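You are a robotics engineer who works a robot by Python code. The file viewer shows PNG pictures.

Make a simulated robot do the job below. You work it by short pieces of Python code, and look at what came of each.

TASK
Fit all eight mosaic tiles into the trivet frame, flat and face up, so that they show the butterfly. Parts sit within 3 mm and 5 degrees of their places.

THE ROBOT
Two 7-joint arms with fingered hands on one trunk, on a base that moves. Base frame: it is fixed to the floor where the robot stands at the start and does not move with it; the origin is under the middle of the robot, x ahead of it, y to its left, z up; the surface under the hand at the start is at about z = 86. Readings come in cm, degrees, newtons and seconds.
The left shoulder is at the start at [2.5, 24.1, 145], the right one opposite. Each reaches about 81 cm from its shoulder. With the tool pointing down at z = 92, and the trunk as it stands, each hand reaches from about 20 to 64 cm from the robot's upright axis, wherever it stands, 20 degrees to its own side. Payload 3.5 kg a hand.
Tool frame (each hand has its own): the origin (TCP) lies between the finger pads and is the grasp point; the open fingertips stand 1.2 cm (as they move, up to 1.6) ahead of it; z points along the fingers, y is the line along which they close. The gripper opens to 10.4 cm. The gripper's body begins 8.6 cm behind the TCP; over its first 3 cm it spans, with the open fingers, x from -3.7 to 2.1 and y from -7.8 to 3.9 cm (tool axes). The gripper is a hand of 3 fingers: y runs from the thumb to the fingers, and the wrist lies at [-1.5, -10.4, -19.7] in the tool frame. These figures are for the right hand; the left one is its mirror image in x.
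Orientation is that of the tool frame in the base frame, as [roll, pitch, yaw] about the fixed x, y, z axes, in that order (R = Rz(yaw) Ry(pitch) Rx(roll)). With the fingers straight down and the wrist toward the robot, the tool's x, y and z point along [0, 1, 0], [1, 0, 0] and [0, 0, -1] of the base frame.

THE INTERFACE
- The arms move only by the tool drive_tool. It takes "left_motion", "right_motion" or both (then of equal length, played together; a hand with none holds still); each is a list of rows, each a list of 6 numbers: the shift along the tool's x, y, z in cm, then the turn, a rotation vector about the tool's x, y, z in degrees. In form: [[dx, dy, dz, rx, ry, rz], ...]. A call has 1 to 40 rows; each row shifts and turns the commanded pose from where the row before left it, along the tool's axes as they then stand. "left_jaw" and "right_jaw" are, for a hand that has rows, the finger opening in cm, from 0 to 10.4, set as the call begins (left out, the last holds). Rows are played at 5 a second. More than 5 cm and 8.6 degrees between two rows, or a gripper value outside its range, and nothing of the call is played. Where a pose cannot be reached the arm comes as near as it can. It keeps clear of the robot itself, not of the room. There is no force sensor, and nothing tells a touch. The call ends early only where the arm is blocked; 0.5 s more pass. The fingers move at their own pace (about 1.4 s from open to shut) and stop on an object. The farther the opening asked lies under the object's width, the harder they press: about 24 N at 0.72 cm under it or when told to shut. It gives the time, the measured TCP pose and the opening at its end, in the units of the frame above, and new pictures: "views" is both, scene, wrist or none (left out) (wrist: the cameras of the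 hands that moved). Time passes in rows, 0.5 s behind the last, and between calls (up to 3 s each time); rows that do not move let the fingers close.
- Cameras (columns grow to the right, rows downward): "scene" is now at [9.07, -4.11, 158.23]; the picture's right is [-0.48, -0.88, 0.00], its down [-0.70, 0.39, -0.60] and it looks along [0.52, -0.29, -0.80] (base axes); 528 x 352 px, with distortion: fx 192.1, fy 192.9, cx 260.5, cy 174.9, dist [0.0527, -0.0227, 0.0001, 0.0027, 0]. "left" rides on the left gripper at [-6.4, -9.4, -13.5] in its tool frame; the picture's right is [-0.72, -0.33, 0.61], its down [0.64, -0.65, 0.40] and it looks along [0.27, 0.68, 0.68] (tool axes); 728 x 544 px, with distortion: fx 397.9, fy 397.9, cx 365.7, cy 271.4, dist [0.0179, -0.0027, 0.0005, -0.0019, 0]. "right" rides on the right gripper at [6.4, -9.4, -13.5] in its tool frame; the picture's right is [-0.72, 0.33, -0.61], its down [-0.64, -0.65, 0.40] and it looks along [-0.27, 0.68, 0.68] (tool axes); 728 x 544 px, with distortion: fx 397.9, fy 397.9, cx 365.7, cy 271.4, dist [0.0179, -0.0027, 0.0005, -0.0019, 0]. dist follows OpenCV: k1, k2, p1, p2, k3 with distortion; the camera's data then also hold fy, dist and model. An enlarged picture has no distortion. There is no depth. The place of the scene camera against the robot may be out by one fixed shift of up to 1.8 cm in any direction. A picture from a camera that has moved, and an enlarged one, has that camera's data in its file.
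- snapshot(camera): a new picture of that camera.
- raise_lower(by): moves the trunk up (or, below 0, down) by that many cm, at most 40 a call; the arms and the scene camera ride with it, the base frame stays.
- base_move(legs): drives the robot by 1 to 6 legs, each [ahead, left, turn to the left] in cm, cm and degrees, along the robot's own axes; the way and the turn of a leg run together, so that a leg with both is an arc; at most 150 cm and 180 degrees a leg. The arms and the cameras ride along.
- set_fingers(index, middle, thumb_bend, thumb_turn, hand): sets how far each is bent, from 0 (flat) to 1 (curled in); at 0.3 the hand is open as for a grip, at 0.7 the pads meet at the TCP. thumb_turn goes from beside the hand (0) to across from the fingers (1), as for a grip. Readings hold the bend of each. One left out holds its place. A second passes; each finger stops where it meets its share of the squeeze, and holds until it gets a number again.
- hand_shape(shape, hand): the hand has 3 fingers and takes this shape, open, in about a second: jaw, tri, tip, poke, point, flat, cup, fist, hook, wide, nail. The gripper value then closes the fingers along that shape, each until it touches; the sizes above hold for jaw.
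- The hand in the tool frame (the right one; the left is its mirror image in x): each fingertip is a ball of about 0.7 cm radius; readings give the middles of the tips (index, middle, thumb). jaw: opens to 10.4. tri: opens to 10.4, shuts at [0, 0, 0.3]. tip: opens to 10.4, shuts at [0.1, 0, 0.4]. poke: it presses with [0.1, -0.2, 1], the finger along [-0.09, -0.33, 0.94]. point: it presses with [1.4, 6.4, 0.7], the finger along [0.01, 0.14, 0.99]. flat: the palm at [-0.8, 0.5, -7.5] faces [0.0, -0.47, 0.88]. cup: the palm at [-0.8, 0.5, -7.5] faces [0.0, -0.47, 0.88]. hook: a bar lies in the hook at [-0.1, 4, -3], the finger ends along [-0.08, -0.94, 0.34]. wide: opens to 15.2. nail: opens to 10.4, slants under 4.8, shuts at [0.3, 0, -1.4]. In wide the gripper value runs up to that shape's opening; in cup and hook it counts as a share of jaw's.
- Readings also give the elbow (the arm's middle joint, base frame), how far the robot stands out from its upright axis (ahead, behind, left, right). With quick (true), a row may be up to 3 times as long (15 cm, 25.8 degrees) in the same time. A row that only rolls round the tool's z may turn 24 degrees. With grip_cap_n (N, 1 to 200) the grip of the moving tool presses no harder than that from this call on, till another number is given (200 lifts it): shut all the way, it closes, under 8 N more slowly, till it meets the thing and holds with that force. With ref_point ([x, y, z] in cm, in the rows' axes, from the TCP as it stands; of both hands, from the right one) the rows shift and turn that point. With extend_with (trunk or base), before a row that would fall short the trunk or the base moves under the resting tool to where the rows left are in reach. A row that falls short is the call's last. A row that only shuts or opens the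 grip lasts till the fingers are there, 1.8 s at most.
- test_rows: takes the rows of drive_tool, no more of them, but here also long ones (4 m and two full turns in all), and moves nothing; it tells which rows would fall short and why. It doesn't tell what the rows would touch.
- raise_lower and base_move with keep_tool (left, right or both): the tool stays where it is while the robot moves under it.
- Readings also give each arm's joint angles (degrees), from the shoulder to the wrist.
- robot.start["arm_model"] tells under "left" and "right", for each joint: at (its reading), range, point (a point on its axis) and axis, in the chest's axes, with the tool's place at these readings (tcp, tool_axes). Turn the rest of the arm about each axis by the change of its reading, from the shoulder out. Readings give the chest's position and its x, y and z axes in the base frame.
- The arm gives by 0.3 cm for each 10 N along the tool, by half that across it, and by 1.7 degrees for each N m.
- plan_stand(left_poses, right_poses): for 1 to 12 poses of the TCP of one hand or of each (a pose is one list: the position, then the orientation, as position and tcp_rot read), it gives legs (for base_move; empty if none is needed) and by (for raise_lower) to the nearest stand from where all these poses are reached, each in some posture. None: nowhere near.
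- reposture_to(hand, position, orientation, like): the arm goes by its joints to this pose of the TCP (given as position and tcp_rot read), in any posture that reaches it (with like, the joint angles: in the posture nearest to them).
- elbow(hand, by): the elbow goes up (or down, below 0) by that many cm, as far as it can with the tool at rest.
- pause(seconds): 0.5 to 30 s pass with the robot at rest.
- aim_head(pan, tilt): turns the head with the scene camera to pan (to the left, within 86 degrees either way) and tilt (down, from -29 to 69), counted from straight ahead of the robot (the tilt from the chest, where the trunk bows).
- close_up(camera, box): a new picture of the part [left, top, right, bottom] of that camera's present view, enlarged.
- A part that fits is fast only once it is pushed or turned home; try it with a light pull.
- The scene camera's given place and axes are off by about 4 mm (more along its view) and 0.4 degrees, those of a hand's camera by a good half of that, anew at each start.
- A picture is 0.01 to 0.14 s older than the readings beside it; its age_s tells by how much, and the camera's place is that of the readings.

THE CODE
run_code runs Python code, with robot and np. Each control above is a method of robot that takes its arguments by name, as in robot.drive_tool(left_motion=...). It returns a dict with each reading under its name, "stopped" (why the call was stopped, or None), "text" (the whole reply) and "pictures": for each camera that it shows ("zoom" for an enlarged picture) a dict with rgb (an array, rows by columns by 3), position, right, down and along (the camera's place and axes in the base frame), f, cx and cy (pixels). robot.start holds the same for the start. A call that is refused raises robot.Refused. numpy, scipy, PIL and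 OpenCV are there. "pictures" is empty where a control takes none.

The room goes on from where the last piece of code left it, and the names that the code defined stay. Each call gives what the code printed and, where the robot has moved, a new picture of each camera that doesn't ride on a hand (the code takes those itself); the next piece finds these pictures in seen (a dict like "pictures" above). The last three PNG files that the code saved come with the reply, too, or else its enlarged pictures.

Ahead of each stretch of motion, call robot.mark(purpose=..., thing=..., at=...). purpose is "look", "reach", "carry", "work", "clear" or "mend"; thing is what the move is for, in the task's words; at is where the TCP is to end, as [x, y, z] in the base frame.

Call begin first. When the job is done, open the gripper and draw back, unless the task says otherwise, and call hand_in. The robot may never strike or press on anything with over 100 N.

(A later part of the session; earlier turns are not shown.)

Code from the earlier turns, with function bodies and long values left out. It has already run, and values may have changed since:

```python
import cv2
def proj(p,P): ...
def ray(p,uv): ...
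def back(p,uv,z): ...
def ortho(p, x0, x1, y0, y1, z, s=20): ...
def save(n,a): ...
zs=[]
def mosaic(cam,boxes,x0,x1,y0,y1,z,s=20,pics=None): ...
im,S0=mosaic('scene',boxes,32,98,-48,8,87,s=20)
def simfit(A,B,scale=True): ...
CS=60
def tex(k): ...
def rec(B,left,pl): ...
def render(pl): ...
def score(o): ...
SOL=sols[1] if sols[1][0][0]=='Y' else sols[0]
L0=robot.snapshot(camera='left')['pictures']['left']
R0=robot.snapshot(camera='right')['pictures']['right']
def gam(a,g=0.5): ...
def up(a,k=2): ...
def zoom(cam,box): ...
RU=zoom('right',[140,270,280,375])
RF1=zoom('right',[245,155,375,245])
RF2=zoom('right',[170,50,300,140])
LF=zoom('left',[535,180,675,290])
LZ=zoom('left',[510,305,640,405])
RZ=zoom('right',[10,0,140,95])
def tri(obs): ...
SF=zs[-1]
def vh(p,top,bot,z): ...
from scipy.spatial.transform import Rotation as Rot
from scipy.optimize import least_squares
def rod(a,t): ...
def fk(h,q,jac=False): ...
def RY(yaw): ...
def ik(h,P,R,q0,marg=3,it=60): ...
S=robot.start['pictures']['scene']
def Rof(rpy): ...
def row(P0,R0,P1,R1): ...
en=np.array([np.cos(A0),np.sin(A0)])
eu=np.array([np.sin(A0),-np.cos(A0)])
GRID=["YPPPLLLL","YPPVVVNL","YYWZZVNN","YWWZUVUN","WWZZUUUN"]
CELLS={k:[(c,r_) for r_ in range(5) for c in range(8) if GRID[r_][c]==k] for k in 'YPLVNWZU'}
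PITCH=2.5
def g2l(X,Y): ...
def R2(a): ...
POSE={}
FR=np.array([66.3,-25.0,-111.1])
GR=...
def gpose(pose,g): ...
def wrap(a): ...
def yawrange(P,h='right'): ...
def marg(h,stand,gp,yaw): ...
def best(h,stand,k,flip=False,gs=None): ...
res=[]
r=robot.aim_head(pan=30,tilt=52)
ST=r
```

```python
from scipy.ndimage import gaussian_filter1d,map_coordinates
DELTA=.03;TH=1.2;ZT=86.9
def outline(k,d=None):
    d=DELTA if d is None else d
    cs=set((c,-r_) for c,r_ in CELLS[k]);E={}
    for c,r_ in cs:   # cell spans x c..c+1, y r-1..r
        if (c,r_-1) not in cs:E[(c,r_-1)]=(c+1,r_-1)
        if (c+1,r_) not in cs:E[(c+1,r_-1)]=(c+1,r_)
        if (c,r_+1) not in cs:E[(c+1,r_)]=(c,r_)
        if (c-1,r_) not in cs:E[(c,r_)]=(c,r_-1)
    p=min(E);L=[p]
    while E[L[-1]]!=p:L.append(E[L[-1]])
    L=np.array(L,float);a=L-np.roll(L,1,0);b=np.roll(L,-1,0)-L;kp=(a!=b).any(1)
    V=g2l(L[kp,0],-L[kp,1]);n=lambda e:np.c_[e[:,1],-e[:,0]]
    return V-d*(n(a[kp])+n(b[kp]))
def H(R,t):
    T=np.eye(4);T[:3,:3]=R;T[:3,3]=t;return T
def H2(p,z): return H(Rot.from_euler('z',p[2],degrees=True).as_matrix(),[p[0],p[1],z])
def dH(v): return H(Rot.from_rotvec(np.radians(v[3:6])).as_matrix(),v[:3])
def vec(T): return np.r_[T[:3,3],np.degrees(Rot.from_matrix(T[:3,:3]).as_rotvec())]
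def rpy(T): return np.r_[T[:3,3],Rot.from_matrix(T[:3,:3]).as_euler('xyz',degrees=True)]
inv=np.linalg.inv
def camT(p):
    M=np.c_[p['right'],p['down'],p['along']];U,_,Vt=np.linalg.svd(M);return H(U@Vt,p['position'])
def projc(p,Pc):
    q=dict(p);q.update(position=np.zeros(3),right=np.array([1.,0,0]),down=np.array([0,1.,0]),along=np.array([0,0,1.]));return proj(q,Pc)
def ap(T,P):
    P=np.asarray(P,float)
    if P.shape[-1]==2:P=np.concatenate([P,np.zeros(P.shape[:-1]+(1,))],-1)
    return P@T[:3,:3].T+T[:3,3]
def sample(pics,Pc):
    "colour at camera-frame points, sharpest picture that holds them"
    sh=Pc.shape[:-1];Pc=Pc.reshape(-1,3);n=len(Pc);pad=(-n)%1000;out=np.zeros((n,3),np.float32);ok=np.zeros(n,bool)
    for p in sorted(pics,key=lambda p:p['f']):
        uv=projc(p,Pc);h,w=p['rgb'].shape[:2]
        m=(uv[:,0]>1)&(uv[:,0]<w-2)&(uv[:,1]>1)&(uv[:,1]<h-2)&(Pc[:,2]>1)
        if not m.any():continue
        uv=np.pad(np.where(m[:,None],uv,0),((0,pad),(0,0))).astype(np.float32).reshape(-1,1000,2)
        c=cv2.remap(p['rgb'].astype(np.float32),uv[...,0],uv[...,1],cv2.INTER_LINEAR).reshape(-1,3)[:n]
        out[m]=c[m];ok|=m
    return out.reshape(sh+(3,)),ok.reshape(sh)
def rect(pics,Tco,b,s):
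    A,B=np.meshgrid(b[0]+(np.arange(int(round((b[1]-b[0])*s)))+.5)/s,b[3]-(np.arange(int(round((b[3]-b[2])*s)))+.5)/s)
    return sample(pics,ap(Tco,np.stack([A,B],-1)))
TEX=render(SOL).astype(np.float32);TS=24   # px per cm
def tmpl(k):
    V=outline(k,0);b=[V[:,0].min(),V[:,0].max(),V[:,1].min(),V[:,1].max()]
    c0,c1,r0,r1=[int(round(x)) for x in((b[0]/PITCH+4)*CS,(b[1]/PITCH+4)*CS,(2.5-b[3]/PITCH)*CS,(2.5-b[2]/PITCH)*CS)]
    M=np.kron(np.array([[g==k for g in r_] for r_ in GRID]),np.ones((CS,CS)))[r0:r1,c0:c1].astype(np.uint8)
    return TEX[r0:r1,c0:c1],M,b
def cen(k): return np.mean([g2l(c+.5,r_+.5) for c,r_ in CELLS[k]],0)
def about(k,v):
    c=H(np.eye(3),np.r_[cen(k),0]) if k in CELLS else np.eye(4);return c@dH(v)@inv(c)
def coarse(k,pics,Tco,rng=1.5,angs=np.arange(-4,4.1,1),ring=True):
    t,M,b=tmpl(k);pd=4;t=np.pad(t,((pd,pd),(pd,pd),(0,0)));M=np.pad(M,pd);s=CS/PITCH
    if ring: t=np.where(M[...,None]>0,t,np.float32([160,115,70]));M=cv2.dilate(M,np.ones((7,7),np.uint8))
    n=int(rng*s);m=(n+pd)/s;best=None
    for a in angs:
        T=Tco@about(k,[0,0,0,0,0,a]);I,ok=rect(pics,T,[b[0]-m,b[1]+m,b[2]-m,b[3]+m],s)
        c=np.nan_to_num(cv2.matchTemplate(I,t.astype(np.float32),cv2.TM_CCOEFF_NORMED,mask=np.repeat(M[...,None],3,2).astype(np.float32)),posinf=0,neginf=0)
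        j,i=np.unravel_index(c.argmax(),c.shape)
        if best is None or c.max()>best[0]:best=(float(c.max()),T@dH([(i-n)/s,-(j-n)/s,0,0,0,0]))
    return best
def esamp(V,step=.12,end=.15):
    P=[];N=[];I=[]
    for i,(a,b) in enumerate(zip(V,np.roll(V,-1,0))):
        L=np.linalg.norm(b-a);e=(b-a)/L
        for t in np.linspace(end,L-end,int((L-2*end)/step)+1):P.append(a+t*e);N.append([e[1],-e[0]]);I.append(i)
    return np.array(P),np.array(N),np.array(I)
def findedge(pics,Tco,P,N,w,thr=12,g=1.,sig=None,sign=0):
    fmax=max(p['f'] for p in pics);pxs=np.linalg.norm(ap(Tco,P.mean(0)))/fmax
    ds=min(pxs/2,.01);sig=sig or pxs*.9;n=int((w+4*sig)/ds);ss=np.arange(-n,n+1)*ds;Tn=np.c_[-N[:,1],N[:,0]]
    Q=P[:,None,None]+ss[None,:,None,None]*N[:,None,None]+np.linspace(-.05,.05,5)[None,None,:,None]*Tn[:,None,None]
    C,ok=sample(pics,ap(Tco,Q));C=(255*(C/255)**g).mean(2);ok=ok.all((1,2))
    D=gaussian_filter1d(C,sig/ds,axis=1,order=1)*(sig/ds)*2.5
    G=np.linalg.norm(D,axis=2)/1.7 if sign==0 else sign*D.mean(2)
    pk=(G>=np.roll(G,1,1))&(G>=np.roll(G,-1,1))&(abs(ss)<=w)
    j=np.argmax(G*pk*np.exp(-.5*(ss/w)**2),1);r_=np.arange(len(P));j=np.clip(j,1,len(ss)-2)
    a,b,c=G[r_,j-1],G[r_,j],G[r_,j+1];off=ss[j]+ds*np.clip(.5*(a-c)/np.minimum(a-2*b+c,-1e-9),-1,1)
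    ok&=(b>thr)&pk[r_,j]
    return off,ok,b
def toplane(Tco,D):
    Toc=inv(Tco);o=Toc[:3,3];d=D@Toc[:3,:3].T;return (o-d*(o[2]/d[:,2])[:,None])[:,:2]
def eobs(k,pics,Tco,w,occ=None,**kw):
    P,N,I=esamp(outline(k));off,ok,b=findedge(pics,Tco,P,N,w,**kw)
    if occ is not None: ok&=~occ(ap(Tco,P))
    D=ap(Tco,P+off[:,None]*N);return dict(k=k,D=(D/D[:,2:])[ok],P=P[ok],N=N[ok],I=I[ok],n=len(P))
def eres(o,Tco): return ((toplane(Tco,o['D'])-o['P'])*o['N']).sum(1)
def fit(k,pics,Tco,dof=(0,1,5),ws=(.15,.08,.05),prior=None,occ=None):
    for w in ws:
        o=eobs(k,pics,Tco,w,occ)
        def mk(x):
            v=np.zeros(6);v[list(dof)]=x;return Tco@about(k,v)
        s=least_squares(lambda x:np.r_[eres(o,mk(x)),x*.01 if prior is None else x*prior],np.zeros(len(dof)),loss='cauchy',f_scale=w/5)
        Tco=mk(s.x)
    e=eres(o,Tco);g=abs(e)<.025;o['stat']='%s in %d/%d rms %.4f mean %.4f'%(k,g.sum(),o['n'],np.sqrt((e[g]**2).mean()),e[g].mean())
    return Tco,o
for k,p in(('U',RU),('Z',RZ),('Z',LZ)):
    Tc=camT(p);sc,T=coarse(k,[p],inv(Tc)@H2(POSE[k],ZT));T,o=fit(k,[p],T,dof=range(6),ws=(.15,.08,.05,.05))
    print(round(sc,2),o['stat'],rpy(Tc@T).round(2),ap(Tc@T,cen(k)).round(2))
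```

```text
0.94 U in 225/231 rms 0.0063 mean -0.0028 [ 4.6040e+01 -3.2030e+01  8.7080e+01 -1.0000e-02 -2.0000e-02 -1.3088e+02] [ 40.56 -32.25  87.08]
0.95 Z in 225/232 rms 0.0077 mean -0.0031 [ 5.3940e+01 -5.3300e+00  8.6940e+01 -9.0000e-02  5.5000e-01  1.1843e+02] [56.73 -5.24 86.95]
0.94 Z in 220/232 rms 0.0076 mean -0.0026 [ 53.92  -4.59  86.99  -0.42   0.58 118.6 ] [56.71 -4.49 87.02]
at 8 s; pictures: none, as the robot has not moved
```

```python
ZT=87.0
CAMS={'scene':(528,352),'left':(728,544),'right':(728,544)}
def grab(cam,Tws,mag=None,marg=1.5,full=None):
    "full picture and enlargements that cover each (pose, outline)"
    full=full or robot.snapshot(camera=cam)['pictures'][cam];pics=[full];W_,H_=CAMS[cam];Tc=camT(full)
    for T,V in Tws:
        lo,hi=V.min(0)-marg,V.max(0)+marg;Pc=ap(inv(Tc)@T,np.array([[x,y] for x in np.linspace(lo[0],hi[0],5) for y in np.linspace(lo[1],hi[1],5)]))
        Pc=Pc[Pc[:,2]>3]
        if len(Pc)<4:continue
        uv=projc(full,Pc);a=np.maximum(uv.min(0),0);b=np.minimum(uv.max(0),[W_,H_])
        if (b-a).min()<15:continue
        m=mag or (4 if cam=='scene' else 2.2);nx=int(np.ceil((b[0]-a[0])/(W_/m)));ny=int(np.ceil((b[1]-a[1])/(H_/m)))
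        sx,sy=(b-a)/[nx,ny];w=max(sx+8,(sy+8)*W_/H_,W_/6);h=w*H_/W_
        for i in range(nx):
            for j in range(ny):
                c=a+[(i+.5)*sx,(j+.5)*sy];x0=np.clip(c[0]-w/2,0,W_-w);y0=np.clip(c[1]-h/2,0,H_-h)
                pics.append(zoom(cam,[x0,y0,x0+w,y0+h]))
    return pics
TW={k:H2(POSE[k],ZT) for k in POSE}
def flat(T,z=None):
    return H2([T[0,3],T[1,3],np.degrees(np.arctan2(T[1,0],T[0,0]))],T[2,3] if z is None else z)
pics=grab('scene',[(TW[k],outline(k)) for k in 'WUZ']);Tc=camT(pics[0])
for k in 'WUZ':
    sc,T=coarse(k,pics,inv(Tc)@TW[k],rng=2.5);T,o=fit(k,pics,T);print(round(sc,2),o['stat'],ap(Tc@T,cen(k)).round(2),rpy(Tc@T)[5].round(2),ap(TW[k],cen(k)).round(2))
    if k=='W':TW[k]=flat(Tc@T)
def tcp(r,h='left'): return H(Rof(r[h+'_tcp_rot']),r[h+'_position'])
def TP(x,y,z,yaw): return H(RY(yaw),[x,y,z])
def mkrows(T0,W,vmax=3.5,wmax=8.0,rnd=2.5,amax=1.2,vend=None):
    "W: list of [x,y,z,yaw] (yaw unwrapped); corners rounded; eased"
    y0=rpy(T0)[5];W=np.array(W,float);y0+=360*np.round((W[0,3]-y0)/360) if abs(W[0,3]-y0)>260 else 0
    K=np.vstack([np.r_[T0[:3,3],y0],W]);sc=np.array([1,1,1,vmax/wmax]);pts=[K[0]]
    for i in range(1,len(K)-1):
        a=K[i-1]-K[i];b=K[i+1]-K[i];la=np.linalg.norm(a*sc);lb=np.linalg.norm(b*sc);r_=rnd[i-1] if np.ndim(rnd) else rnd
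        A=K[i]+a*min(r_/la,.5);B=K[i]+b*min(r_/lb,.5)
        pts+=[(1-t)**2*A+2*t*(1-t)*K[i]+t*t*B for t in np.linspace(0,1,12)]
    pts=np.array(pts+[K[-1]]);d=np.diff(pts,axis=0)
    s=np.r_[0,np.cumsum(np.maximum(np.linalg.norm(d[:,:3],axis=1),abs(d[:,3])*sc[3])+1e-9)];L=s[-1]
    n=1
    while True:
        i=np.arange(n);v=np.minimum(np.minimum((i+1)*amax,(n-i)*(vend or amax)),vmax)
        if v.sum()>=L:break
        n+=1
    ss=np.cumsum(v)*L/v.sum();Q=np.stack([np.interp(ss,s,pts[:,j]) for j in range(4)],1)
    tilt=Rot.from_matrix(RY(y0).T@T0[:3,:3]).as_rotvec();rows=[];T=T0
    for q,f in zip(Q,ss/L):
        T1=H(RY(q[3])@Rot.from_rotvec(tilt*(1-f)).as_matrix(),q[:3]);rows.append([float(x) for x in vec(inv(T)@T1)]);T=T1
    return rows
def gtool(k,g,dx=0):
    "tool pose in the tile's own frame, TCP on the top face"
    p=g2l(g[0],g[1]);return TP(p[0],p[1],0,g[2]+90)@dH([dx,0,0,0,0,0])
G=TW['W']@gtool('W',GR['W'][2],-.18);print(rpy(G))
g=rpy(G);rows=mkrows(tcp(ST),[[47,-28,100,-5],[g[0],g[1],93,g[5]]],rnd=8);print(len(rows));print(robot.test_rows(left_motion=rows)['text'])
Gp=H2(FR,87.1+1.2)@gtool('W',GR['W'][2],-.18);gp=rpy(Gp);print(gp)
rows=mkrows(tcp(ST),[[47,-28,100,-5],[g[0],g[1],93,g[5]],[g[0],g[1],87.5,g[5]],[g[0],g[1],92,g[5]],[gp[0],gp[1],92,gp[5]],[gp[0],gp[1],88.5,gp[5]]],rnd=3,amax=3);print(len(rows));print(robot.test_rows(left_motion=rows)['text'])
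```

```text
0.91 W in 179/228 rms 0.0112 mean -0.0064 [ 46.72 -22.98  87.  ] 130.33 [ 47.24 -22.98  87.  ]
0.92 U in 196/231 rms 0.0120 mean -0.0083 [ 40.   -32.75  87.  ] -130.67 [ 40.51 -32.78  87.  ]
0.89 Z in 123/232 rms 0.0069 mean -0.0031 [55.87 -5.84 87.  ] 118.59 [56.35 -5.81 87.  ]
[ 43.97976059 -22.45514698  87.         180.           0.
 -49.6661756 ]
14
every row is in reach
left fingertips at the last pose, as now bent (base frame): [[39.3, -25.7, 92.6], [40.3, -27.1, 92.5], [48.6, -18.6, 92.7]]
[  66.41899669  -21.21935987   88.3        -180.            0.
   68.9       ]
30
every row is in reach
left fingertips at the last pose, as now bent (base frame): [[71.8, -23.9, 88.1], [72.5, -22.4, 88.0], [61.1, -19.1, 88.2]]
at 8 s; pictures: scene, 067_zoom.png, 068_zoom.png, 069_zoom.png
```

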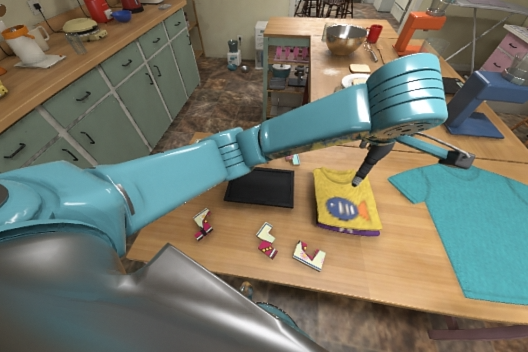

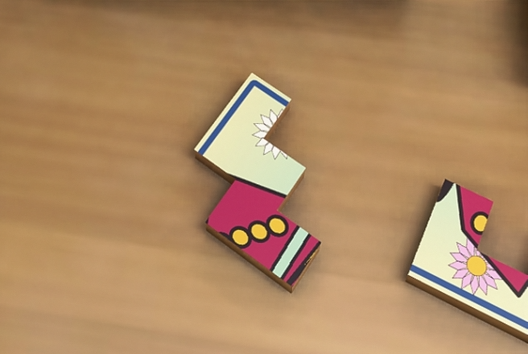

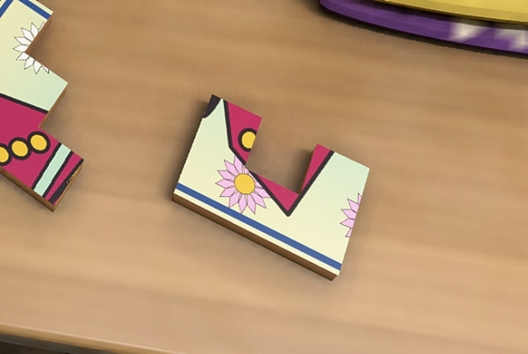

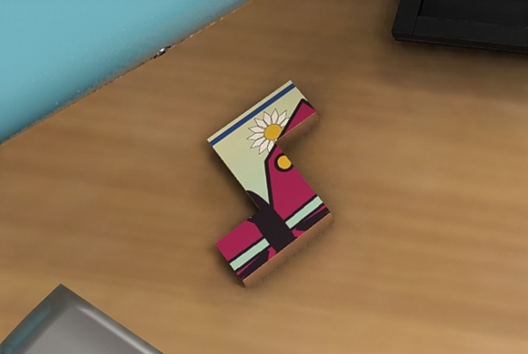

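```python
TW['W'][:2,3]+=[.7,.85]
g=rpy(TW['W']@gtool('W',GR['W'][2],-.18))
def drive(rows,jaw=None,**kw):
    global ST
    a=dict(left_motion=rows,**kw)
    if jaw is not None:a['left_jaw']=jaw
    ST=robot.drive_tool(**a)
    print('t',ST['clock'],'stop',ST['stopped'],ST['left_position'],ST['left_tcp_rot'],'w',ST['left_width'],ST['left_fingertips'],'q',ST['left_joint angles'],'elb',ST['left_elbow'],[k for k in ST if 'reach' in k or 'short' in k or 'block' in k])
    return ST
robot.mark(purpose='reach',thing='mosaic tile (W shape)',at=[g[0],g[1],87.5])
drive(mkrows(tcp(ST),[[47,-28,100,-5],[g[0],g[1],91.5,g[5]]],rnd=8),jaw=7.0);print(g)
p=robot.snapshot(camera='left')['pictures']['left'];save('l.png',p['rgb']);print(vec(inv(tcp(ST))@camT(p)))
```

```text
t 11.2 stop None [44.71, -21.59, 91.42] [179.7, -0.1, -50.0] w 7.0 [[-0.58, 4.18, 0.4], [1.1, 4.19, 0.44], [0.06, -4.31, 0.28]] q [42.9, 55.8, -68.1, 130.4, 74.0, -57.6, -33.0] elb [62.35, 10.73, 112.75] []
[ 44.67976059 -21.60514698  87.         180.           0.
 -49.6661756 ]
[  -6.44075697   -9.47865381  -13.50107668  -38.82918807  -47.84654125
 -134.35560898]
at 11 s; pictures: scene, l.png
```

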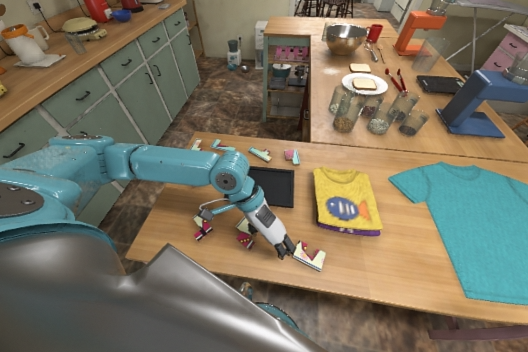

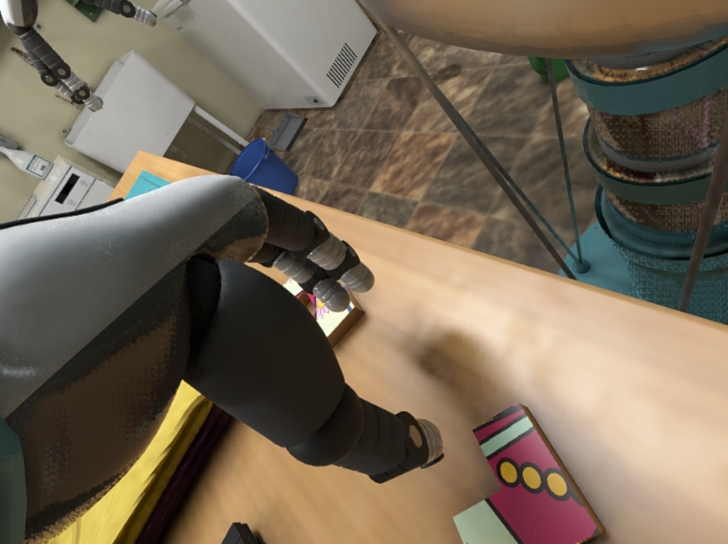

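```python
def overlay(p,items,k=1,g=1):
    a=np.ascontiguousarray(up(gam(p['rgb'],g),k) if k!=1 else gam(p['rgb'],g))
    for Tco,V,col in items:
        P=np.vstack([np.linspace(x,y,8) for x,y in zip(V,np.roll(V,-1,0))]);Pc=ap(Tco,P)
        if (Pc[:,2]<1).any():continue
        uv=(projc(p,Pc)+.5)*k-.5;cv2.polylines(a,[np.round(uv*16).astype(np.int32)],True,col,1,cv2.LINE_AA,4)
    return a
save('l.png',overlay(p,[(inv(camT(p))@TW[k],outline(k),(0,255,0)) for k in 'WU']))
q=zoom('scene',[185,190,335,290]);save('s.png',overlay(q,[(inv(camT(q))@TW[k],outline(k),(0,255,0)) for k in 'WUZ'],2))
```

```text
at 11 s; pictures: l.png, s.png
```

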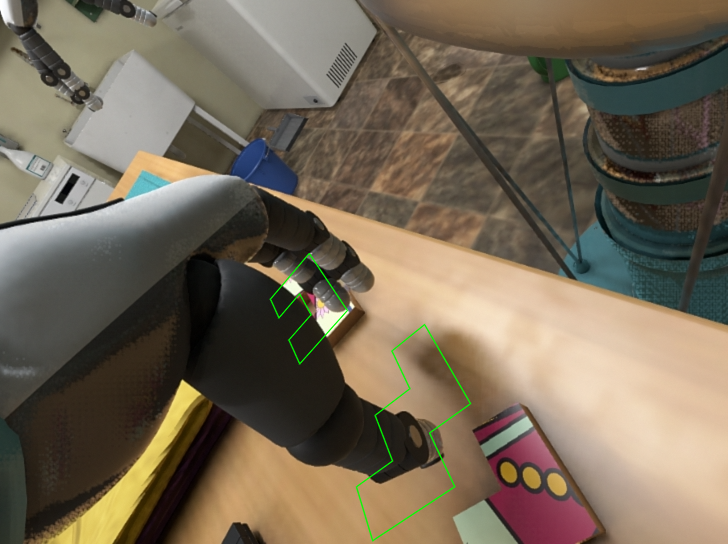

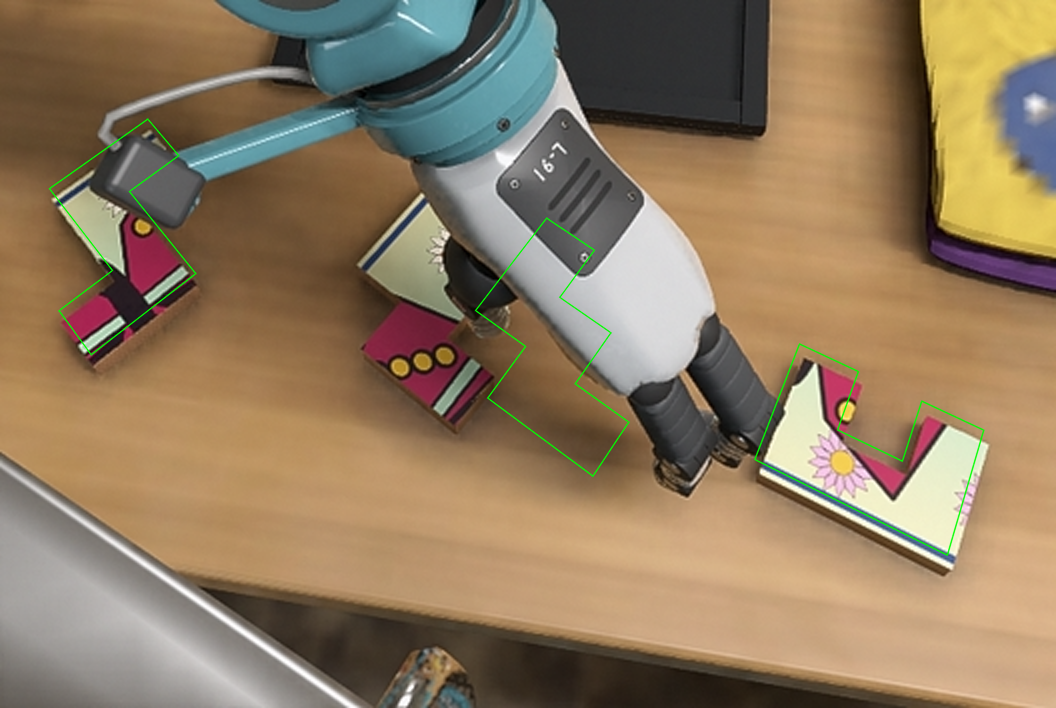

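```python
Ts=camT(q);T=inv(Ts)@TW['W']@np.eye(4)
T0w=TW['W'].copy();T0w[:2,3]+=[2.5,5.5]
sc,T=coarse('W',[q],inv(Ts)@T0w,rng=4,angs=np.arange(-20,21,2));T,o=fit('W',[q],T);print(sc,o['stat'],ap(Ts@T,cen('W')),rpy(Ts@T)[5])
TW['W']=flat(Ts@T);TW['W'][:2,3]+=[.7,.85]
pics=grab('left',[(TW['W'],outline('W'))]);Tc=camT(pics[0])
sc,T=coarse('W',pics,inv(Tc)@TW['W']);print(sc,ap(Tc@T,cen('W')),rpy(Tc@T)[5])
T,o=fit('W',pics,T,dof=(0,1,2,5),ws=(.15,.08,.05,.05));print(o['stat'],ap(Tc@T,cen('W')),rpy(Tc@T)[3:])
save('l.png',overlay(pics[1],[(T,outline('W'),(0,255,0))]))
print(ST['text'])
```

```text
0.6737293004989624 W in 114/228 rms 0.0084 mean -0.0004 [ 50.39871984 -17.69526386  87.        ] 128.14904370579583
-0.09402775764465332 [ 50.81084644 -17.0184      87.        ] 128.1490437057958
W in 99/228 rms 0.0056 mean -0.0016 [ 50.84018833 -16.94085734  87.11732414] [  0.           0.         127.99673049]
clock: 11.2
left_position: [44.71, -21.59, 91.42]
left_tcp_rot: [179.7, -0.1, -50.0]
left_width: 7.0
left_shape: jaw
left_bend: [0.43, 0.43, 0.44, 0.99]
left_fingertips: [[-0.58, 4.18, 0.4], [1.1, 4.19, 0.44], [0.06, -4.31, 0.28]]
left_joint angles: [42.9, 55.8, -68.1, 130.4, 74.0, -57.6, -33.0]
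left_elbow: [62.35, 10.73, 112.75]
right_position: [15.18, -60.29, 100.79]
right_tcp_rot: [-178.9, -0.2, 46.3]
right_width: 10.36
right_shape: jaw
right_bend: [0.3, 0.3, 0.3, 0.97]
right_fingertips: [[0.64, 5.72, 0.32], [-1.14, 5.84, 0.38], [0.02, -5.9, 0.23]]
right_joint angles: [-22.6, 51.1, 29.9, 144.0, 49.2, -82.9, 26.7]
right_elbow: [-17.4, -45.78, 110.12]
left joints allow a turn about the tool's z of: [190.0, -40.0]
trunk travel left (down, up): [-36.7, 38.7]
robot x, y, heading: [17.03, -11.36, -43.7]
stands out: [40.4, 24.0, 54.3, 56.1]
chest position: [18.84, -13.42, 127.21]
chest axes: [[0.7201, -0.6892, -0.0804], [0.6914, 0.7225, 0.0], [0.0581, -0.0556, 0.9968]]
head pan, tilt: [29.9, 52.1]
at 11 s; pictures: l.png
```

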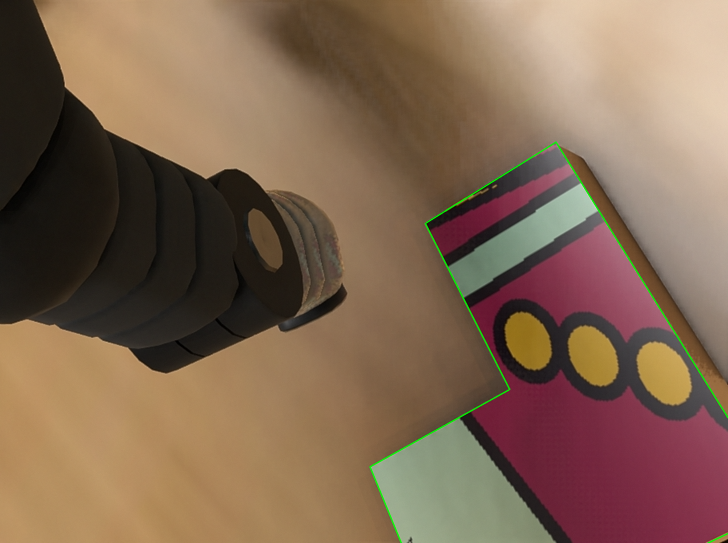

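```python
VIEWS=[]
def keep(tag,pics,obs): VIEWS.append(dict(tag=tag,pics=pics,obs=obs,Tc=camT(pics[0]),tool=tcp(ST),tips=np.array(ST['left_fingertips'])))
keep('Whover0',pics,[o])
TW['W']=flat(Tc@T);g=rpy(TW['W']@gtool('W',GR['W'][2],-.18));print(g)
robot.mark(purpose='reach',thing='mosaic tile (W shape)',at=[g[0],g[1],87.4])
drive(mkrows(tcp(ST),[[g[0]-.3,g[1]-.6,91,g[5]],[g[0],g[1],89.2,g[5]]],rnd=2))
def tipsdraw(a,p,k=1):
    Tct=inv(camT(p))@tcp(ST)
    for t in ST['left_fingertips']:
        Pc=ap(Tct,np.array([t]));uv=(projc(p,Pc)[0]+.5)*k-.5;cv2.circle(a,tuple(np.round(uv*16).astype(int)),int(16*k*.7*p['f']/Pc[0,2]),(255,255,0),1,cv2.LINE_AA,4)
    return a
pics=grab('left',[(TW['W'],outline('W'))]);Tc=camT(pics[0])
T,o=fit('W',pics,inv(Tc)@TW['W'],dof=(0,1,2,5),ws=(.2,.1,.05,.05));print(o['stat'],ap(Tc@T,cen('W')),rpy(Tc@T)[3:])
z=zoom('left',[270,230,570,455])
save('l.png',tipsdraw(overlay(pics[0],[(T,outline('W'),(0,255,0))]),pics[0]));save('z.png',tipsdraw(overlay(z,[(T,outline('W'),(0,255,0))],g=.7),z))
```

```text
[ 48.11906404 -16.3002462   87.11732414 180.           0.
 -52.00326951]
t 12.5 stop None [48.12, -16.28, 89.17] [-179.8, 0.5, -51.9] w 7.0 [[-0.58, 4.18, 0.4], [1.1, 4.19, 0.44], [0.06, -4.31, 0.28]] q [38.5, 66.7, -67.7, 128.2, 82.7, -52.2, -49.3] elb [61.76, 15.57, 115.66] []
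W in 17/228 rms 0.0109 mean -0.0005 [ 50.92770646 -17.27813527  86.75791322] [  0.           0.         127.73462002]
at 13 s; pictures: scene, l.png, z.png
```

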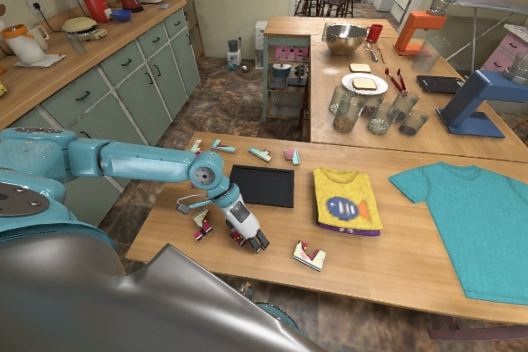

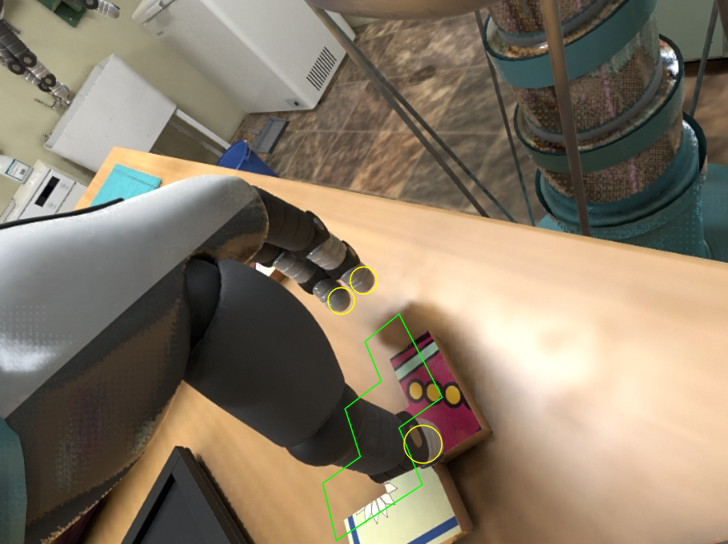

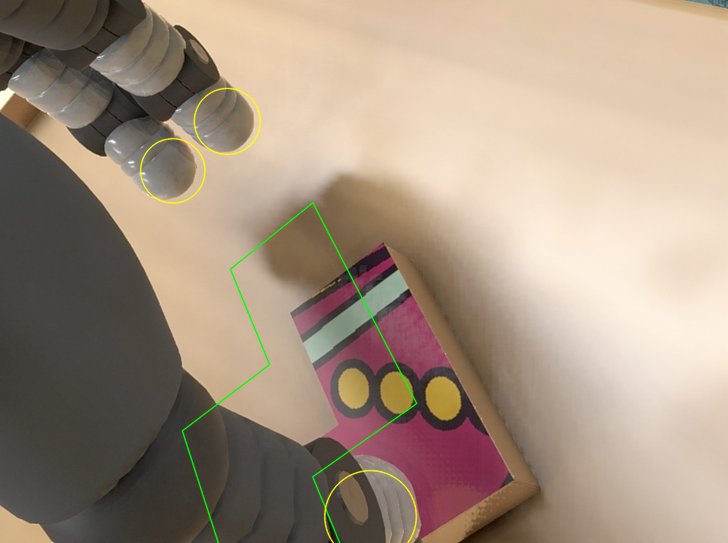

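```python
HAND={7:[(0,215),(230,168),(268,185),(325,212),(378,268),(378,296),(350,318),(330,318),(350,380),(398,408),(440,412),(450,458),(428,477),(378,492),(300,468),(187,392),(156,445),(33,544),(0,544)]}
def mkocc(poly,full):
    M=np.zeros((544,728),np.uint8);cv2.fillPoly(M,[np.array(poly,np.int32)],1)
    def occ(Pc):
        uv=projc(full,Pc);u=np.round(uv[...,0]).astype(int);v=np.round(uv[...,1]).astype(int)
        out=(u<2)|(u>725)|(v<2)|(v>541)|(Pc[...,2]<1)
        return out|(M[np.clip(v,0,543),np.clip(u,0,727)]>0)
    return occ
def coarse(k,pics,Tco,rng=1.5,angs=np.arange(-4,4.1,1),ring=True,occ=None):
    t,M,b=tmpl(k);pd=4;t=np.pad(t,((pd,pd),(pd,pd),(0,0)));M=np.pad(M,pd);s=CS/PITCH
    if ring: t=np.where(M[...,None]>0,t,np.float32([160,115,70]));M=cv2.dilate(M,np.ones((7,7),np.uint8))
    n=int(rng*s);m=(n+pd)/s;best=None;t=t.astype(np.float32);M=M.astype(np.float32)
    cc=lambda a,b_:cv2.matchTemplate(np.ascontiguousarray(a,np.float32),np.ascontiguousarray(b_,np.float32),cv2.TM_CCORR).astype(float)
    t=t/128-1
    for a in angs:
        T=Tco@about(k,[0,0,0,0,0,a]);bb=[b[0]-m,b[1]+m,b[2]-m,b[3]+m];I,ok=rect(pics,T,bb,s);I=I/128-1
        if occ is not None:
            A,B=np.meshgrid(bb[0]+(np.arange(I.shape[1])+.5)/s,bb[3]-(np.arange(I.shape[0])+.5)/s);ok&=~occ(ap(T,np.stack([A,B],-1)))
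        ok=ok.astype(np.float32);N=np.maximum(cc(ok,M),1);num=0;d1=0;d2=0
        for c in range(3):
            i=I[...,c]*ok;u=t[...,c]*M;si=cc(i,M);su=cc(ok,u)
            num=num+cc(i,u)-si*su/N;d1=d1+cc(i*i,M)-si*si/N;d2=d2+cc(ok,u*u)-su*su/N
        c=num/np.sqrt(np.maximum(d1*d2,1e-6))*(N>.2*M.sum())
        j,i=np.unravel_index(c.argmax(),c.shape)
        if best is None or c.max()>best[0]:best=(float(c.max()),T@dH([(i-n)/s,-(j-n)/s,0,0,0,0]))
    return best
def meas(k,pics,Tw,poly,rng=1.,dof=(0,1,2,5),angs=np.arange(-3,3.1,1),ring=True):
    Tc=camT(pics[0]);occ=mkocc(poly,pics[0]) if poly is not None else None
    sc,T=coarse(k,pics,inv(Tc)@Tw,rng=rng,angs=angs,occ=occ,ring=ring);T,o=fit(k,pics,T,dof=dof,ws=(.15,.08,.05,.05),occ=occ)
    print(round(sc,2),o['stat'],ap(Tc@T,cen(k)).round(3),rpy(Tc@T)[3:].round(2));return Tc@T,o
pics=grab('left',[(TW['W'],outline('W'))],marg=3)
T1,o=meas('W',pics,TW['W'],HAND[7],rng=3,angs=np.arange(-8,9,2))
ST=robot.pause(seconds=1.0)
pics=grab('left',[(T1,outline('W'))],marg=2)
T2,o=meas('W',pics,T1,HAND[7],rng=3,angs=np.arange(-8,9,2))
save('l.png',overlay(pics[0],[(inv(camT(pics[0]))@T2,outline('W'),(0,255,0))]))
```

```text
0.87 W in 133/228 rms 0.0089 mean -0.0024 [ 51.97  -15.179  87.177] [  0.     0.   127.13]
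0.87 W in 132/228 rms 0.0082 mean -0.0038 [ 51.966 -15.175  87.197] [  0.     0.   127.18]
at 14 s; pictures: scene, l.png
```

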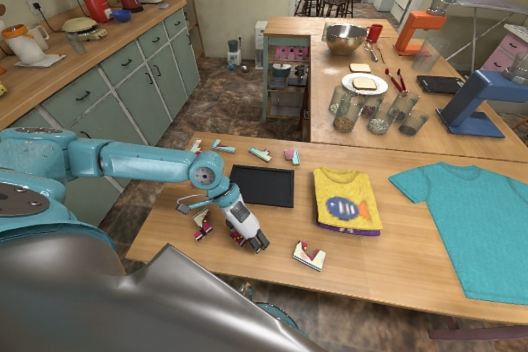

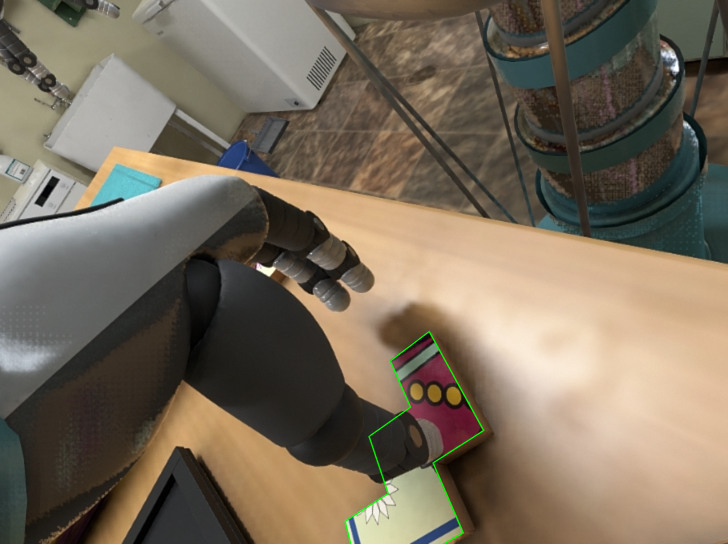

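```python
keep('Whover1',pics,[o]);TW['W']=flat(T2);ZT=87.17
g=rpy(TW['W']@gtool('W',GR['W'][2],-.18));print(g)
robot.mark(purpose='reach',thing='mosaic tile (W shape)',at=[g[0],g[1],87.35])
drive(mkrows(tcp(ST),[[g[0],g[1],89.0,g[5]],[g[0],g[1],87.35,g[5]]],rnd=.6,amax=.6))
pics=grab('left',[(TW['W'],outline('W'))]);T2,o=meas('W',pics,TW['W'],HAND[7]);keep('Wgrasp',pics,[o])
print('tool in tile',vec(inv(T2@gtool('W',GR['W'][2],-.18))@tcp(ST)).round(2))
z=zoom('left',[270,230,570,455])
save('z.png',tipsdraw(overlay(z,[(inv(camT(z))@T2,outline('W'),(0,255,0))],g=.7),z))
save('s.png',gam(zoom('scene',[205,205,293,264])['rgb'],.7))
```

```text
[ 49.25422915 -14.4958442   87.19659689 180.           0.
 -52.82350808]
t 14.8 stop None [49.53, -14.52, 87.44] [180.0, -0.2, -52.7] w 7.0 [[-0.58, 4.18, 0.4], [1.1, 4.19, 0.44], [0.06, -4.31, 0.28]] q [35.6, 69.4, -68.2, 125.5, 85.6, -49.1, -57.4] elb [61.53, 16.97, 116.42] []
0.83 W in 137/228 rms 0.0090 mean -0.0036 [ 52.106 -15.253  87.244] [  0.     0.   127.12]
tool in tile [ 0.04 -0.14 -0.2   0.    0.2  -0.18]
at 15 s; pictures: scene, z.png, s.png
```

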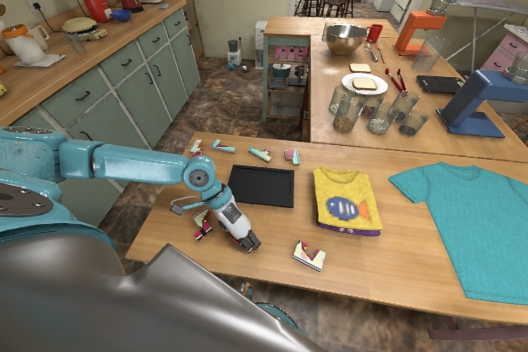

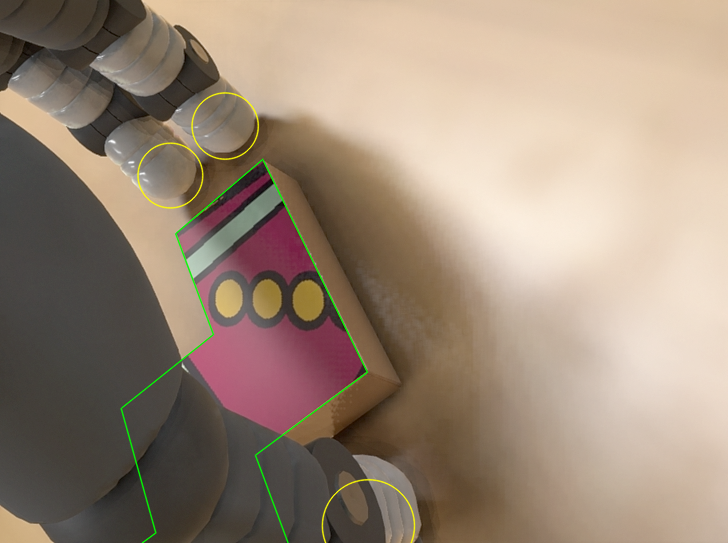

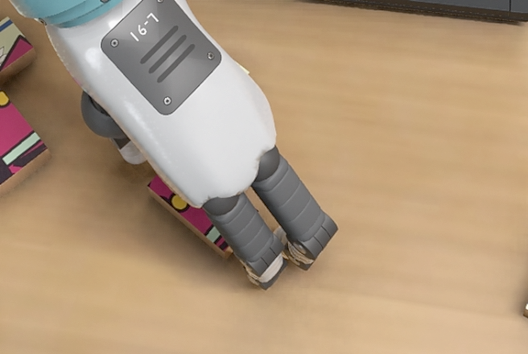

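```python
for v in VIEWS: print(v['tag'],vec(inv(v['tool'])@v['Tc']).round(2),rpy(v['tool']).round(2))
print(vec(inv(tcp(robot.start))@camT(L0)).round(2))
robot.mark(purpose='reach',thing='mosaic tile (W shape)',at=ST['left_position'])
drive([[0,0,0,0,0,0]],jaw=0,grip_cap_n=10)
pics=grab('left',[(TW['W'],outline('W'))])
save('l.png',tipsdraw(pics[0]['rgb'].copy(),pics[0]))
z=zoom('left',[270,230,570,455])
save('z.png',tipsdraw(overlay(z,[(inv(camT(z))@T2,outline('W'),(0,255,0))],g=.7),z));print(ST['left_bend'])
```

```text
Whover0 [  -6.44   -9.48  -13.5   -38.83  -47.85 -134.36] [ 4.471e+01 -2.159e+01  9.142e+01  1.797e+02 -1.000e-01 -5.000e+01]
Whover1 [  -6.48   -9.52  -13.56  -39.01  -47.85 -134.44] [  48.09  -16.3    89.21 -179.8     0.5   -51.9 ]
Wgrasp [  -6.53   -9.4   -13.51  -38.9   -47.87 -134.53] [ 49.53 -14.52  87.44 180.    -0.2  -52.7 ]
[  -6.24   -9.54  -13.56  -38.85  -47.93 -134.28]
t 16.3 stop None [49.54, -14.53, 87.46] [180.0, -0.2, -52.7] w 4.6 [[-0.54, 2.83, 0.49], [1.15, 2.96, 0.41], [0.01, -3.35, 0.31]] q [35.7, 69.5, -68.2, 125.6, 85.6, -49.1, -57.3] elb [61.2, 17.0, 116.54] []
[0.54, 0.52, 0.51, 1.0]
at 16 s; pictures: scene, l.png, z.png
```

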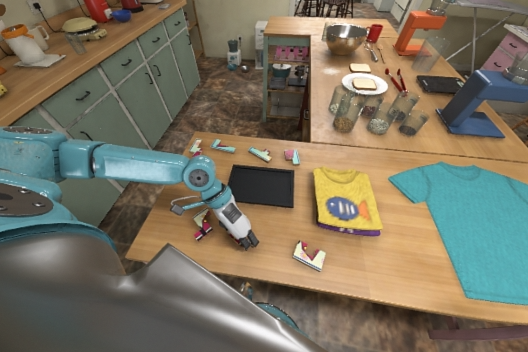

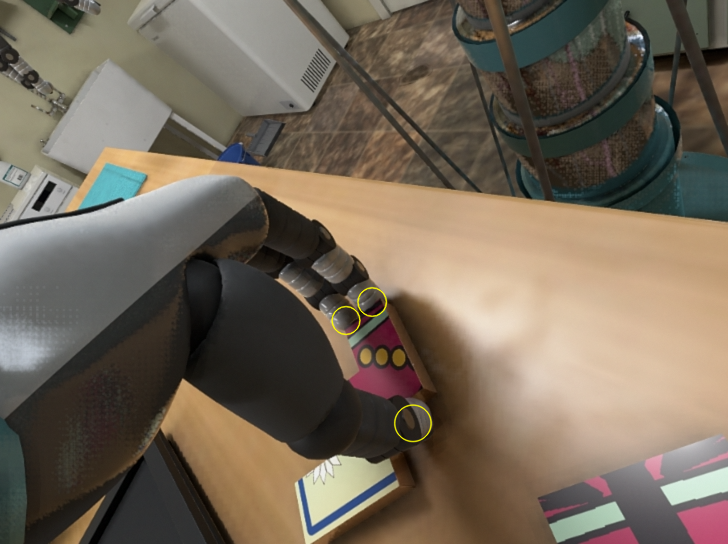

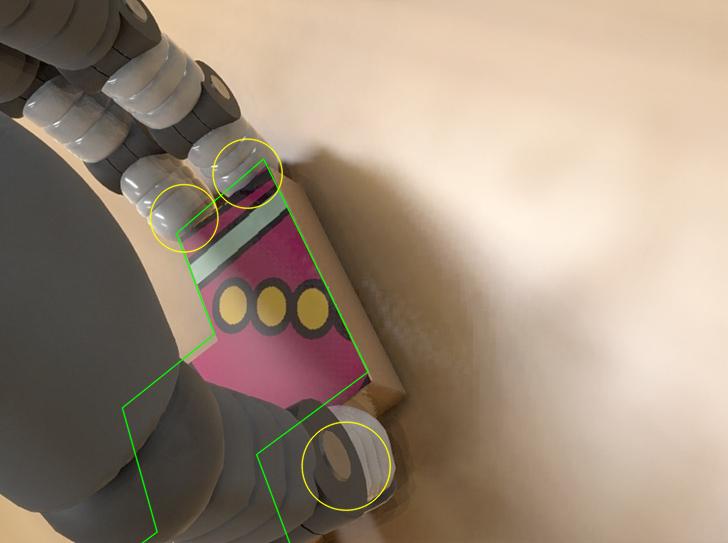

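```python
FD=dict(Wo=22.6,Ho=14.95,Wi=20.25,Hi=12.75)
def rectV(w,h): return np.array([[-w/2,-h/2],[w/2,-h/2],[w/2,h/2],[-w/2,h/2]])
def fobs(pics,Tco,w,occ=None,allin=False):
    "edges of the rim's top: outer silhouettes and inner edges whose inner face is seen"
    o_=inv(Tco)[:3,3];out=[]
    for kind,V in(('o',rectV(FD['Wo'],FD['Ho'])),('i',rectV(FD['Wi'],FD['Hi']))):
        P,N,I=esamp(V,step=.15,end=.3);d=o_[:2]-P;face=(d*N).sum(1)/o_[2]
        sel=face<(-.03 if kind=='o' else -.12)
        if not sel.any():continue
        P,N,I=P[sel],N[sel],I[sel]
        off,ok,b=findedge(pics,Tco,P,N,w,thr=15 if kind=='o' else 2.5,g=.6 if kind=='i' else 1,sign=1)
        if occ is not None: ok&=~occ(ap(Tco,P))
        D=ap(Tco,P+off[:,None]*N);out.append(((D/D[:,2:])[ok],N[ok],I[ok]+4*(kind=='i')))
    return dict(k='F',D=np.vstack([x[0] for x in out]),N=np.vstack([x[1] for x in out]),I=np.concatenate([x[2] for x in out]))
def fres(o,Tco,fd=None):
    fd=fd or FD;hw=np.array([fd['Ho'],fd['Wo'],fd['Ho'],fd['Wo'],fd['Hi'],fd['Wi'],fd['Hi'],fd['Wi']])/2
    return (toplane(Tco,o['D'])*o['N']).sum(1)-hw[o['I']]
SET={'R':[R0,RF1,RF2,RU,RZ],'L':[L0,LF,LZ],'S':[S]+S0+zs}
vis={'R':'WUZYPL','L':'ZVNLY','S':'WUZYPLNV'}
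OB={};CT={c:camT(SET[c][0]) for c in SET};TW0={k:H2(POSE[k],87.0) for k in POSE}
for c in SET:
    for k in vis[c]:
        sc,T=coarse(k,SET[c],inv(CT[c])@TW0[k],rng=1.6,angs=np.arange(-2,2.1,1));T,o=fit(k,SET[c],T,ws=(.15,.1,.08));OB[c,k]=o;print(c,round(sc,2),o['stat'],ap(CT[c]@T,cen(k)).round(2))
ks=list(POSE)
def unpack(x):
    C={c:CT[c]@dH(x[6*i:6*i+6]) for i,c in enumerate(SET)};T={k:TW0[k]@about(k,[x[18+3*i],x[19+3*i],0,0,0,x[20+3*i]]) for i,k in enumerate(ks)}
    return C,T
def rs(x):
    C,T=unpack(x);pr=np.array([.2]*3+[.25]*3+[.2]*3+[.25]*3+[1]*3+[.4]*3)
    return np.concatenate([(lambda e:e/np.sqrt(1+(e/.03)**2)**.5)(eres(o,inv(C[c])@T[k]))/.03 for (c,k),o in OB.items()]+[x[:18]/pr])
s=least_squares(rs,np.zeros(42));C0,TB=unpack(s.x);print(s.x[:18].reshape(3,6).round(2))
for k in ks:print(k,ap(TB[k],cen(k)).round(2),rpy(TB[k])[5].round(2))
pts=[tri([(dict(p,position=C0[c][:3,3],right=C0[c][:3,0],down=C0[c][:3,1],along=C0[c][:3,2]),uv) for c,p,uv in o]) for o in ([('R',RF1,(239,458)),('S',SF,(479,274.5))],[('R',RF1,(648,281)),('S',SF,(437.3,73.8))],[('R',RF2,(65,149)),('S',SF,(51.8,323.3)),('L',LF,(257,507))],[('R',RF2,(586,141)),('S',SF,(48.3,112.8)),('L',LF,(90,88))],[('L',LF,(289,456)),('R',RF2,(144,193))],[('L',LF,(140,97)),('R',RF2,(580,179))])]
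for p in pts:print(p)
```

```text
R 0.93 W in 84/228 rms 0.0127 mean -0.0015 [ 47.47 -22.41  87.  ]
R 0.94 U in 223/231 rms 0.0085 mean 0.0018 [ 40.6  -32.26  87.  ]
R 0.94 Z in 199/232 rms 0.0113 mean -0.0026 [56.69 -5.28 87.  ]
R 0.81 Y in 28/232 rms 0.0132 mean 0.0005 [ 80.43 -29.11  87.  ]
R 0.75 P in 89/194 rms 0.0091 mean -0.0008 [ 76.36 -40.55  87.  ]
R 0.84 L in 39/236 rms 0.0079 mean 0.0001 [ 88.29 -14.58  87.  ]
L 0.93 Z in 210/232 rms 0.0112 mean 0.0005 [56.72 -4.49 87.  ]
L 0.9 V in 80/236 rms 0.0140 mean -0.0025 [74.6  -6.04 87.  ]
L 0.89 N in 51/232 rms 0.0115 mean 0.0026 [89.72 -4.02 87.  ]
L 0.88 L in 73/236 rms 0.0128 mean 0.0034 [ 88.31 -13.82  87.  ]
L 0.88 Y in 54/232 rms 0.0146 mean 0.0006 [ 80.5 -28.4  87. ]
S 0.93 W in 181/228 rms 0.0112 mean -0.0060 [ 46.54 -22.95  87.  ]
S 0.94 U in 212/231 rms 0.0114 mean -0.0090 [ 39.8  -32.73  87.  ]
S 0.92 Z in 139/232 rms 0.0099 mean -0.0055 [55.64 -5.83 87.  ]
S 0.93 Y in 189/232 rms 0.0096 mean -0.0018 [ 79.22 -29.45  87.  ]
S 0.92 P in 129/194 rms 0.0125 mean -0.0050 [ 75.19 -40.76  87.  ]
S 0.97 L in 211/236 rms 0.0114 mean -0.0062 [ 86.78 -15.12  87.  ]
S 0.94 N in 165/232 rms 0.0127 mean -0.0057 [88.1  -5.28 87.  ]
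S 0.96 V in 130/236 rms 0.0107 mean -0.0078 [73.27 -7.27 87.  ]
[[-0.16 -0.09 -0.2  -0.01 -0.4  -0.05]
 [ 0.08 -0.29 -0.06 -0.4   0.36  0.08]
 [-0.97 -0.26 -0.44 -0.13 -0.06  0.14]]
Y [ 79.9  -28.57  87.  ] -51.96
W [ 47.11 -22.    87.  ] 130.25
P [ 75.81 -39.93  87.  ] 169.47
Z [56.31 -4.79 87.  ] 118.69
V [74.01 -6.29 87.  ] -171.1
L [ 87.58 -14.15  87.  ] 59.1
U [ 40.29 -31.83  87.  ] -130.69
N [88.96 -4.29 87.  ] 63.63
(array([ 54.70335369, -32.75374254,  87.39454843]), [0.023, 0.023])
(array([ 68.4043454 , -38.02611458,  87.49714114]), [0.021, 0.021])
(array([ 62.64833819, -11.84003905,  87.48477581]), [0.034, 0.029, 0.025])
(array([ 76.4528761 , -17.16280391,  87.48046796]), [0.013, 0.021, 0.025])
(array([ 63.24300776, -13.33768869,  87.54018173]), [0.047, 0.047])
(array([ 75.01510444, -17.85489246,  87.50239672]), [0.012, 0.012])
at 16 s; pictures: none, as the robot has not moved
```

```python
M1=VIEWS[0]['tool'];M2=VIEWS[1]['tool'];M3=VIEWS[2]['tool']
C1=TP(44.68,-21.605,91.5,-49.666);C2=C1@inv(M1)@TP(48.119,-16.300,89.2,-52.003);C3=C2@inv(M2)@TP(49.254,-14.496,87.35,-52.824)
XN=np.mean([vec(inv(v['tool'])@v['Tc']) for v in VIEWS]+[vec(inv(tcp(robot.start))@camT(L0))],0);XH=dH(XN)
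for C,v in zip((C1,C2,C3),VIEWS): print(vec(inv(C)@v['tool']).round(2),vec(inv(C)@v['Tc']@inv(XH)).round(2))
CMD=C3;LOG=[]
def go(W,jaw=None,cap=None,**kw):
    global CMD
    rows=mkrows(CMD,W,**kw);return play(rows,jaw,cap)
def play(rows,jaw=None,cap=None):
    global CMD
    r=drive(rows,jaw,**({} if cap is None else dict(grip_cap_n=cap)))
    for x in rows:CMD=CMD@dH(np.array(x,float))
    LOG.append((CMD.copy(),tcp(r)));print('  rows',len(rows),'meas-cmd',vec(inv(CMD)@tcp(r)).round(2));return r
TF=H2([65.75,-24.95,-111.08],87.67)   # rim top
HAND[5]=[(0,215),(230,168),(268,185),(335,220),(370,268),(388,292),(388,312),(345,337),(335,340),(350,378),(395,392),(422,395),(438,420),(428,445),(385,470),(300,468),(187,392),(156,445),(33,544),(0,544)]
Tw,o=meas('W',pics,T2,HAND[5],dof=range(6));INH=inv(camT(pics[0]))@Tw;print('tile in tool',rpy(XH@INH).round(2),ap(XH@INH,cen('W')))
Gp=H2(rpy(TF)[[0,1,5]],88.37)@inv(XH@INH);gp=rpy(Gp);print(gp)
robot.mark(purpose='carry',thing='mosaic tile (W shape)',at=[gp[0],gp[1],gp[2]])
c=rpy(CMD)
go([[c[0],c[1],92,c[5]],[gp[0],gp[1],92.5,gp[5]],[gp[0],gp[1],90.4,gp[5]]],rnd=[3,2],amax=1.0)
p=robot.snapshot(camera='left')['pictures']['left'];save('l.png',overlay(p,[(inv(camT(p))@TF,rectV(FD['Wi'],FD['Hi']),(0,255,0)),(INH,outline('W'),(0,255,0))],g=.7))
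```

```text
[ 0.01 -0.03  0.08 -0.3   0.1   0.33] [-0.02 -0.03  0.12 -0.26  0.09  0.4 ]
[ 0.03 -0.01  0.1  -0.1  -0.39  0.23] [-0.   -0.05  0.07 -0.1  -0.34  0.15]
[ 0.21 -0.22  0.02 -0.1  -0.19  0.11] [ 0.11 -0.14  0.04 -0.1  -0.24 -0.01]
0.84 W in 120/228 rms 0.0051 mean -0.0010 [ 52.245 -15.176  87.239] [-3.1000e-01 -7.0000e-02  1.2652e+02]
tile in tool [  -3.53    1.09    0.2   179.75    0.26 -179.1 ] [ 2.26281472 -1.81587444  0.20756841]
[ 65.94163493 -21.25659923  88.57573038 179.74158323  -0.25380856
  69.82378525]
t 20.7 stop None [66.18, -21.34, 90.34] [179.9, -0.1, 69.6] w 4.39 [[-0.63, 2.85, 0.39], [1.09, 2.79, 0.34], [-0.05, -3.19, 0.3]] q [29.9, 51.6, -50.4, 123.9, 15.2, -88.1, 79.2] elb [59.6, 11.75, 109.61] []
  rows 20 meas-cmd [ 0.    0.25  0.06 -0.1   0.1   0.22]
at 21 s; pictures: scene, l.png
```

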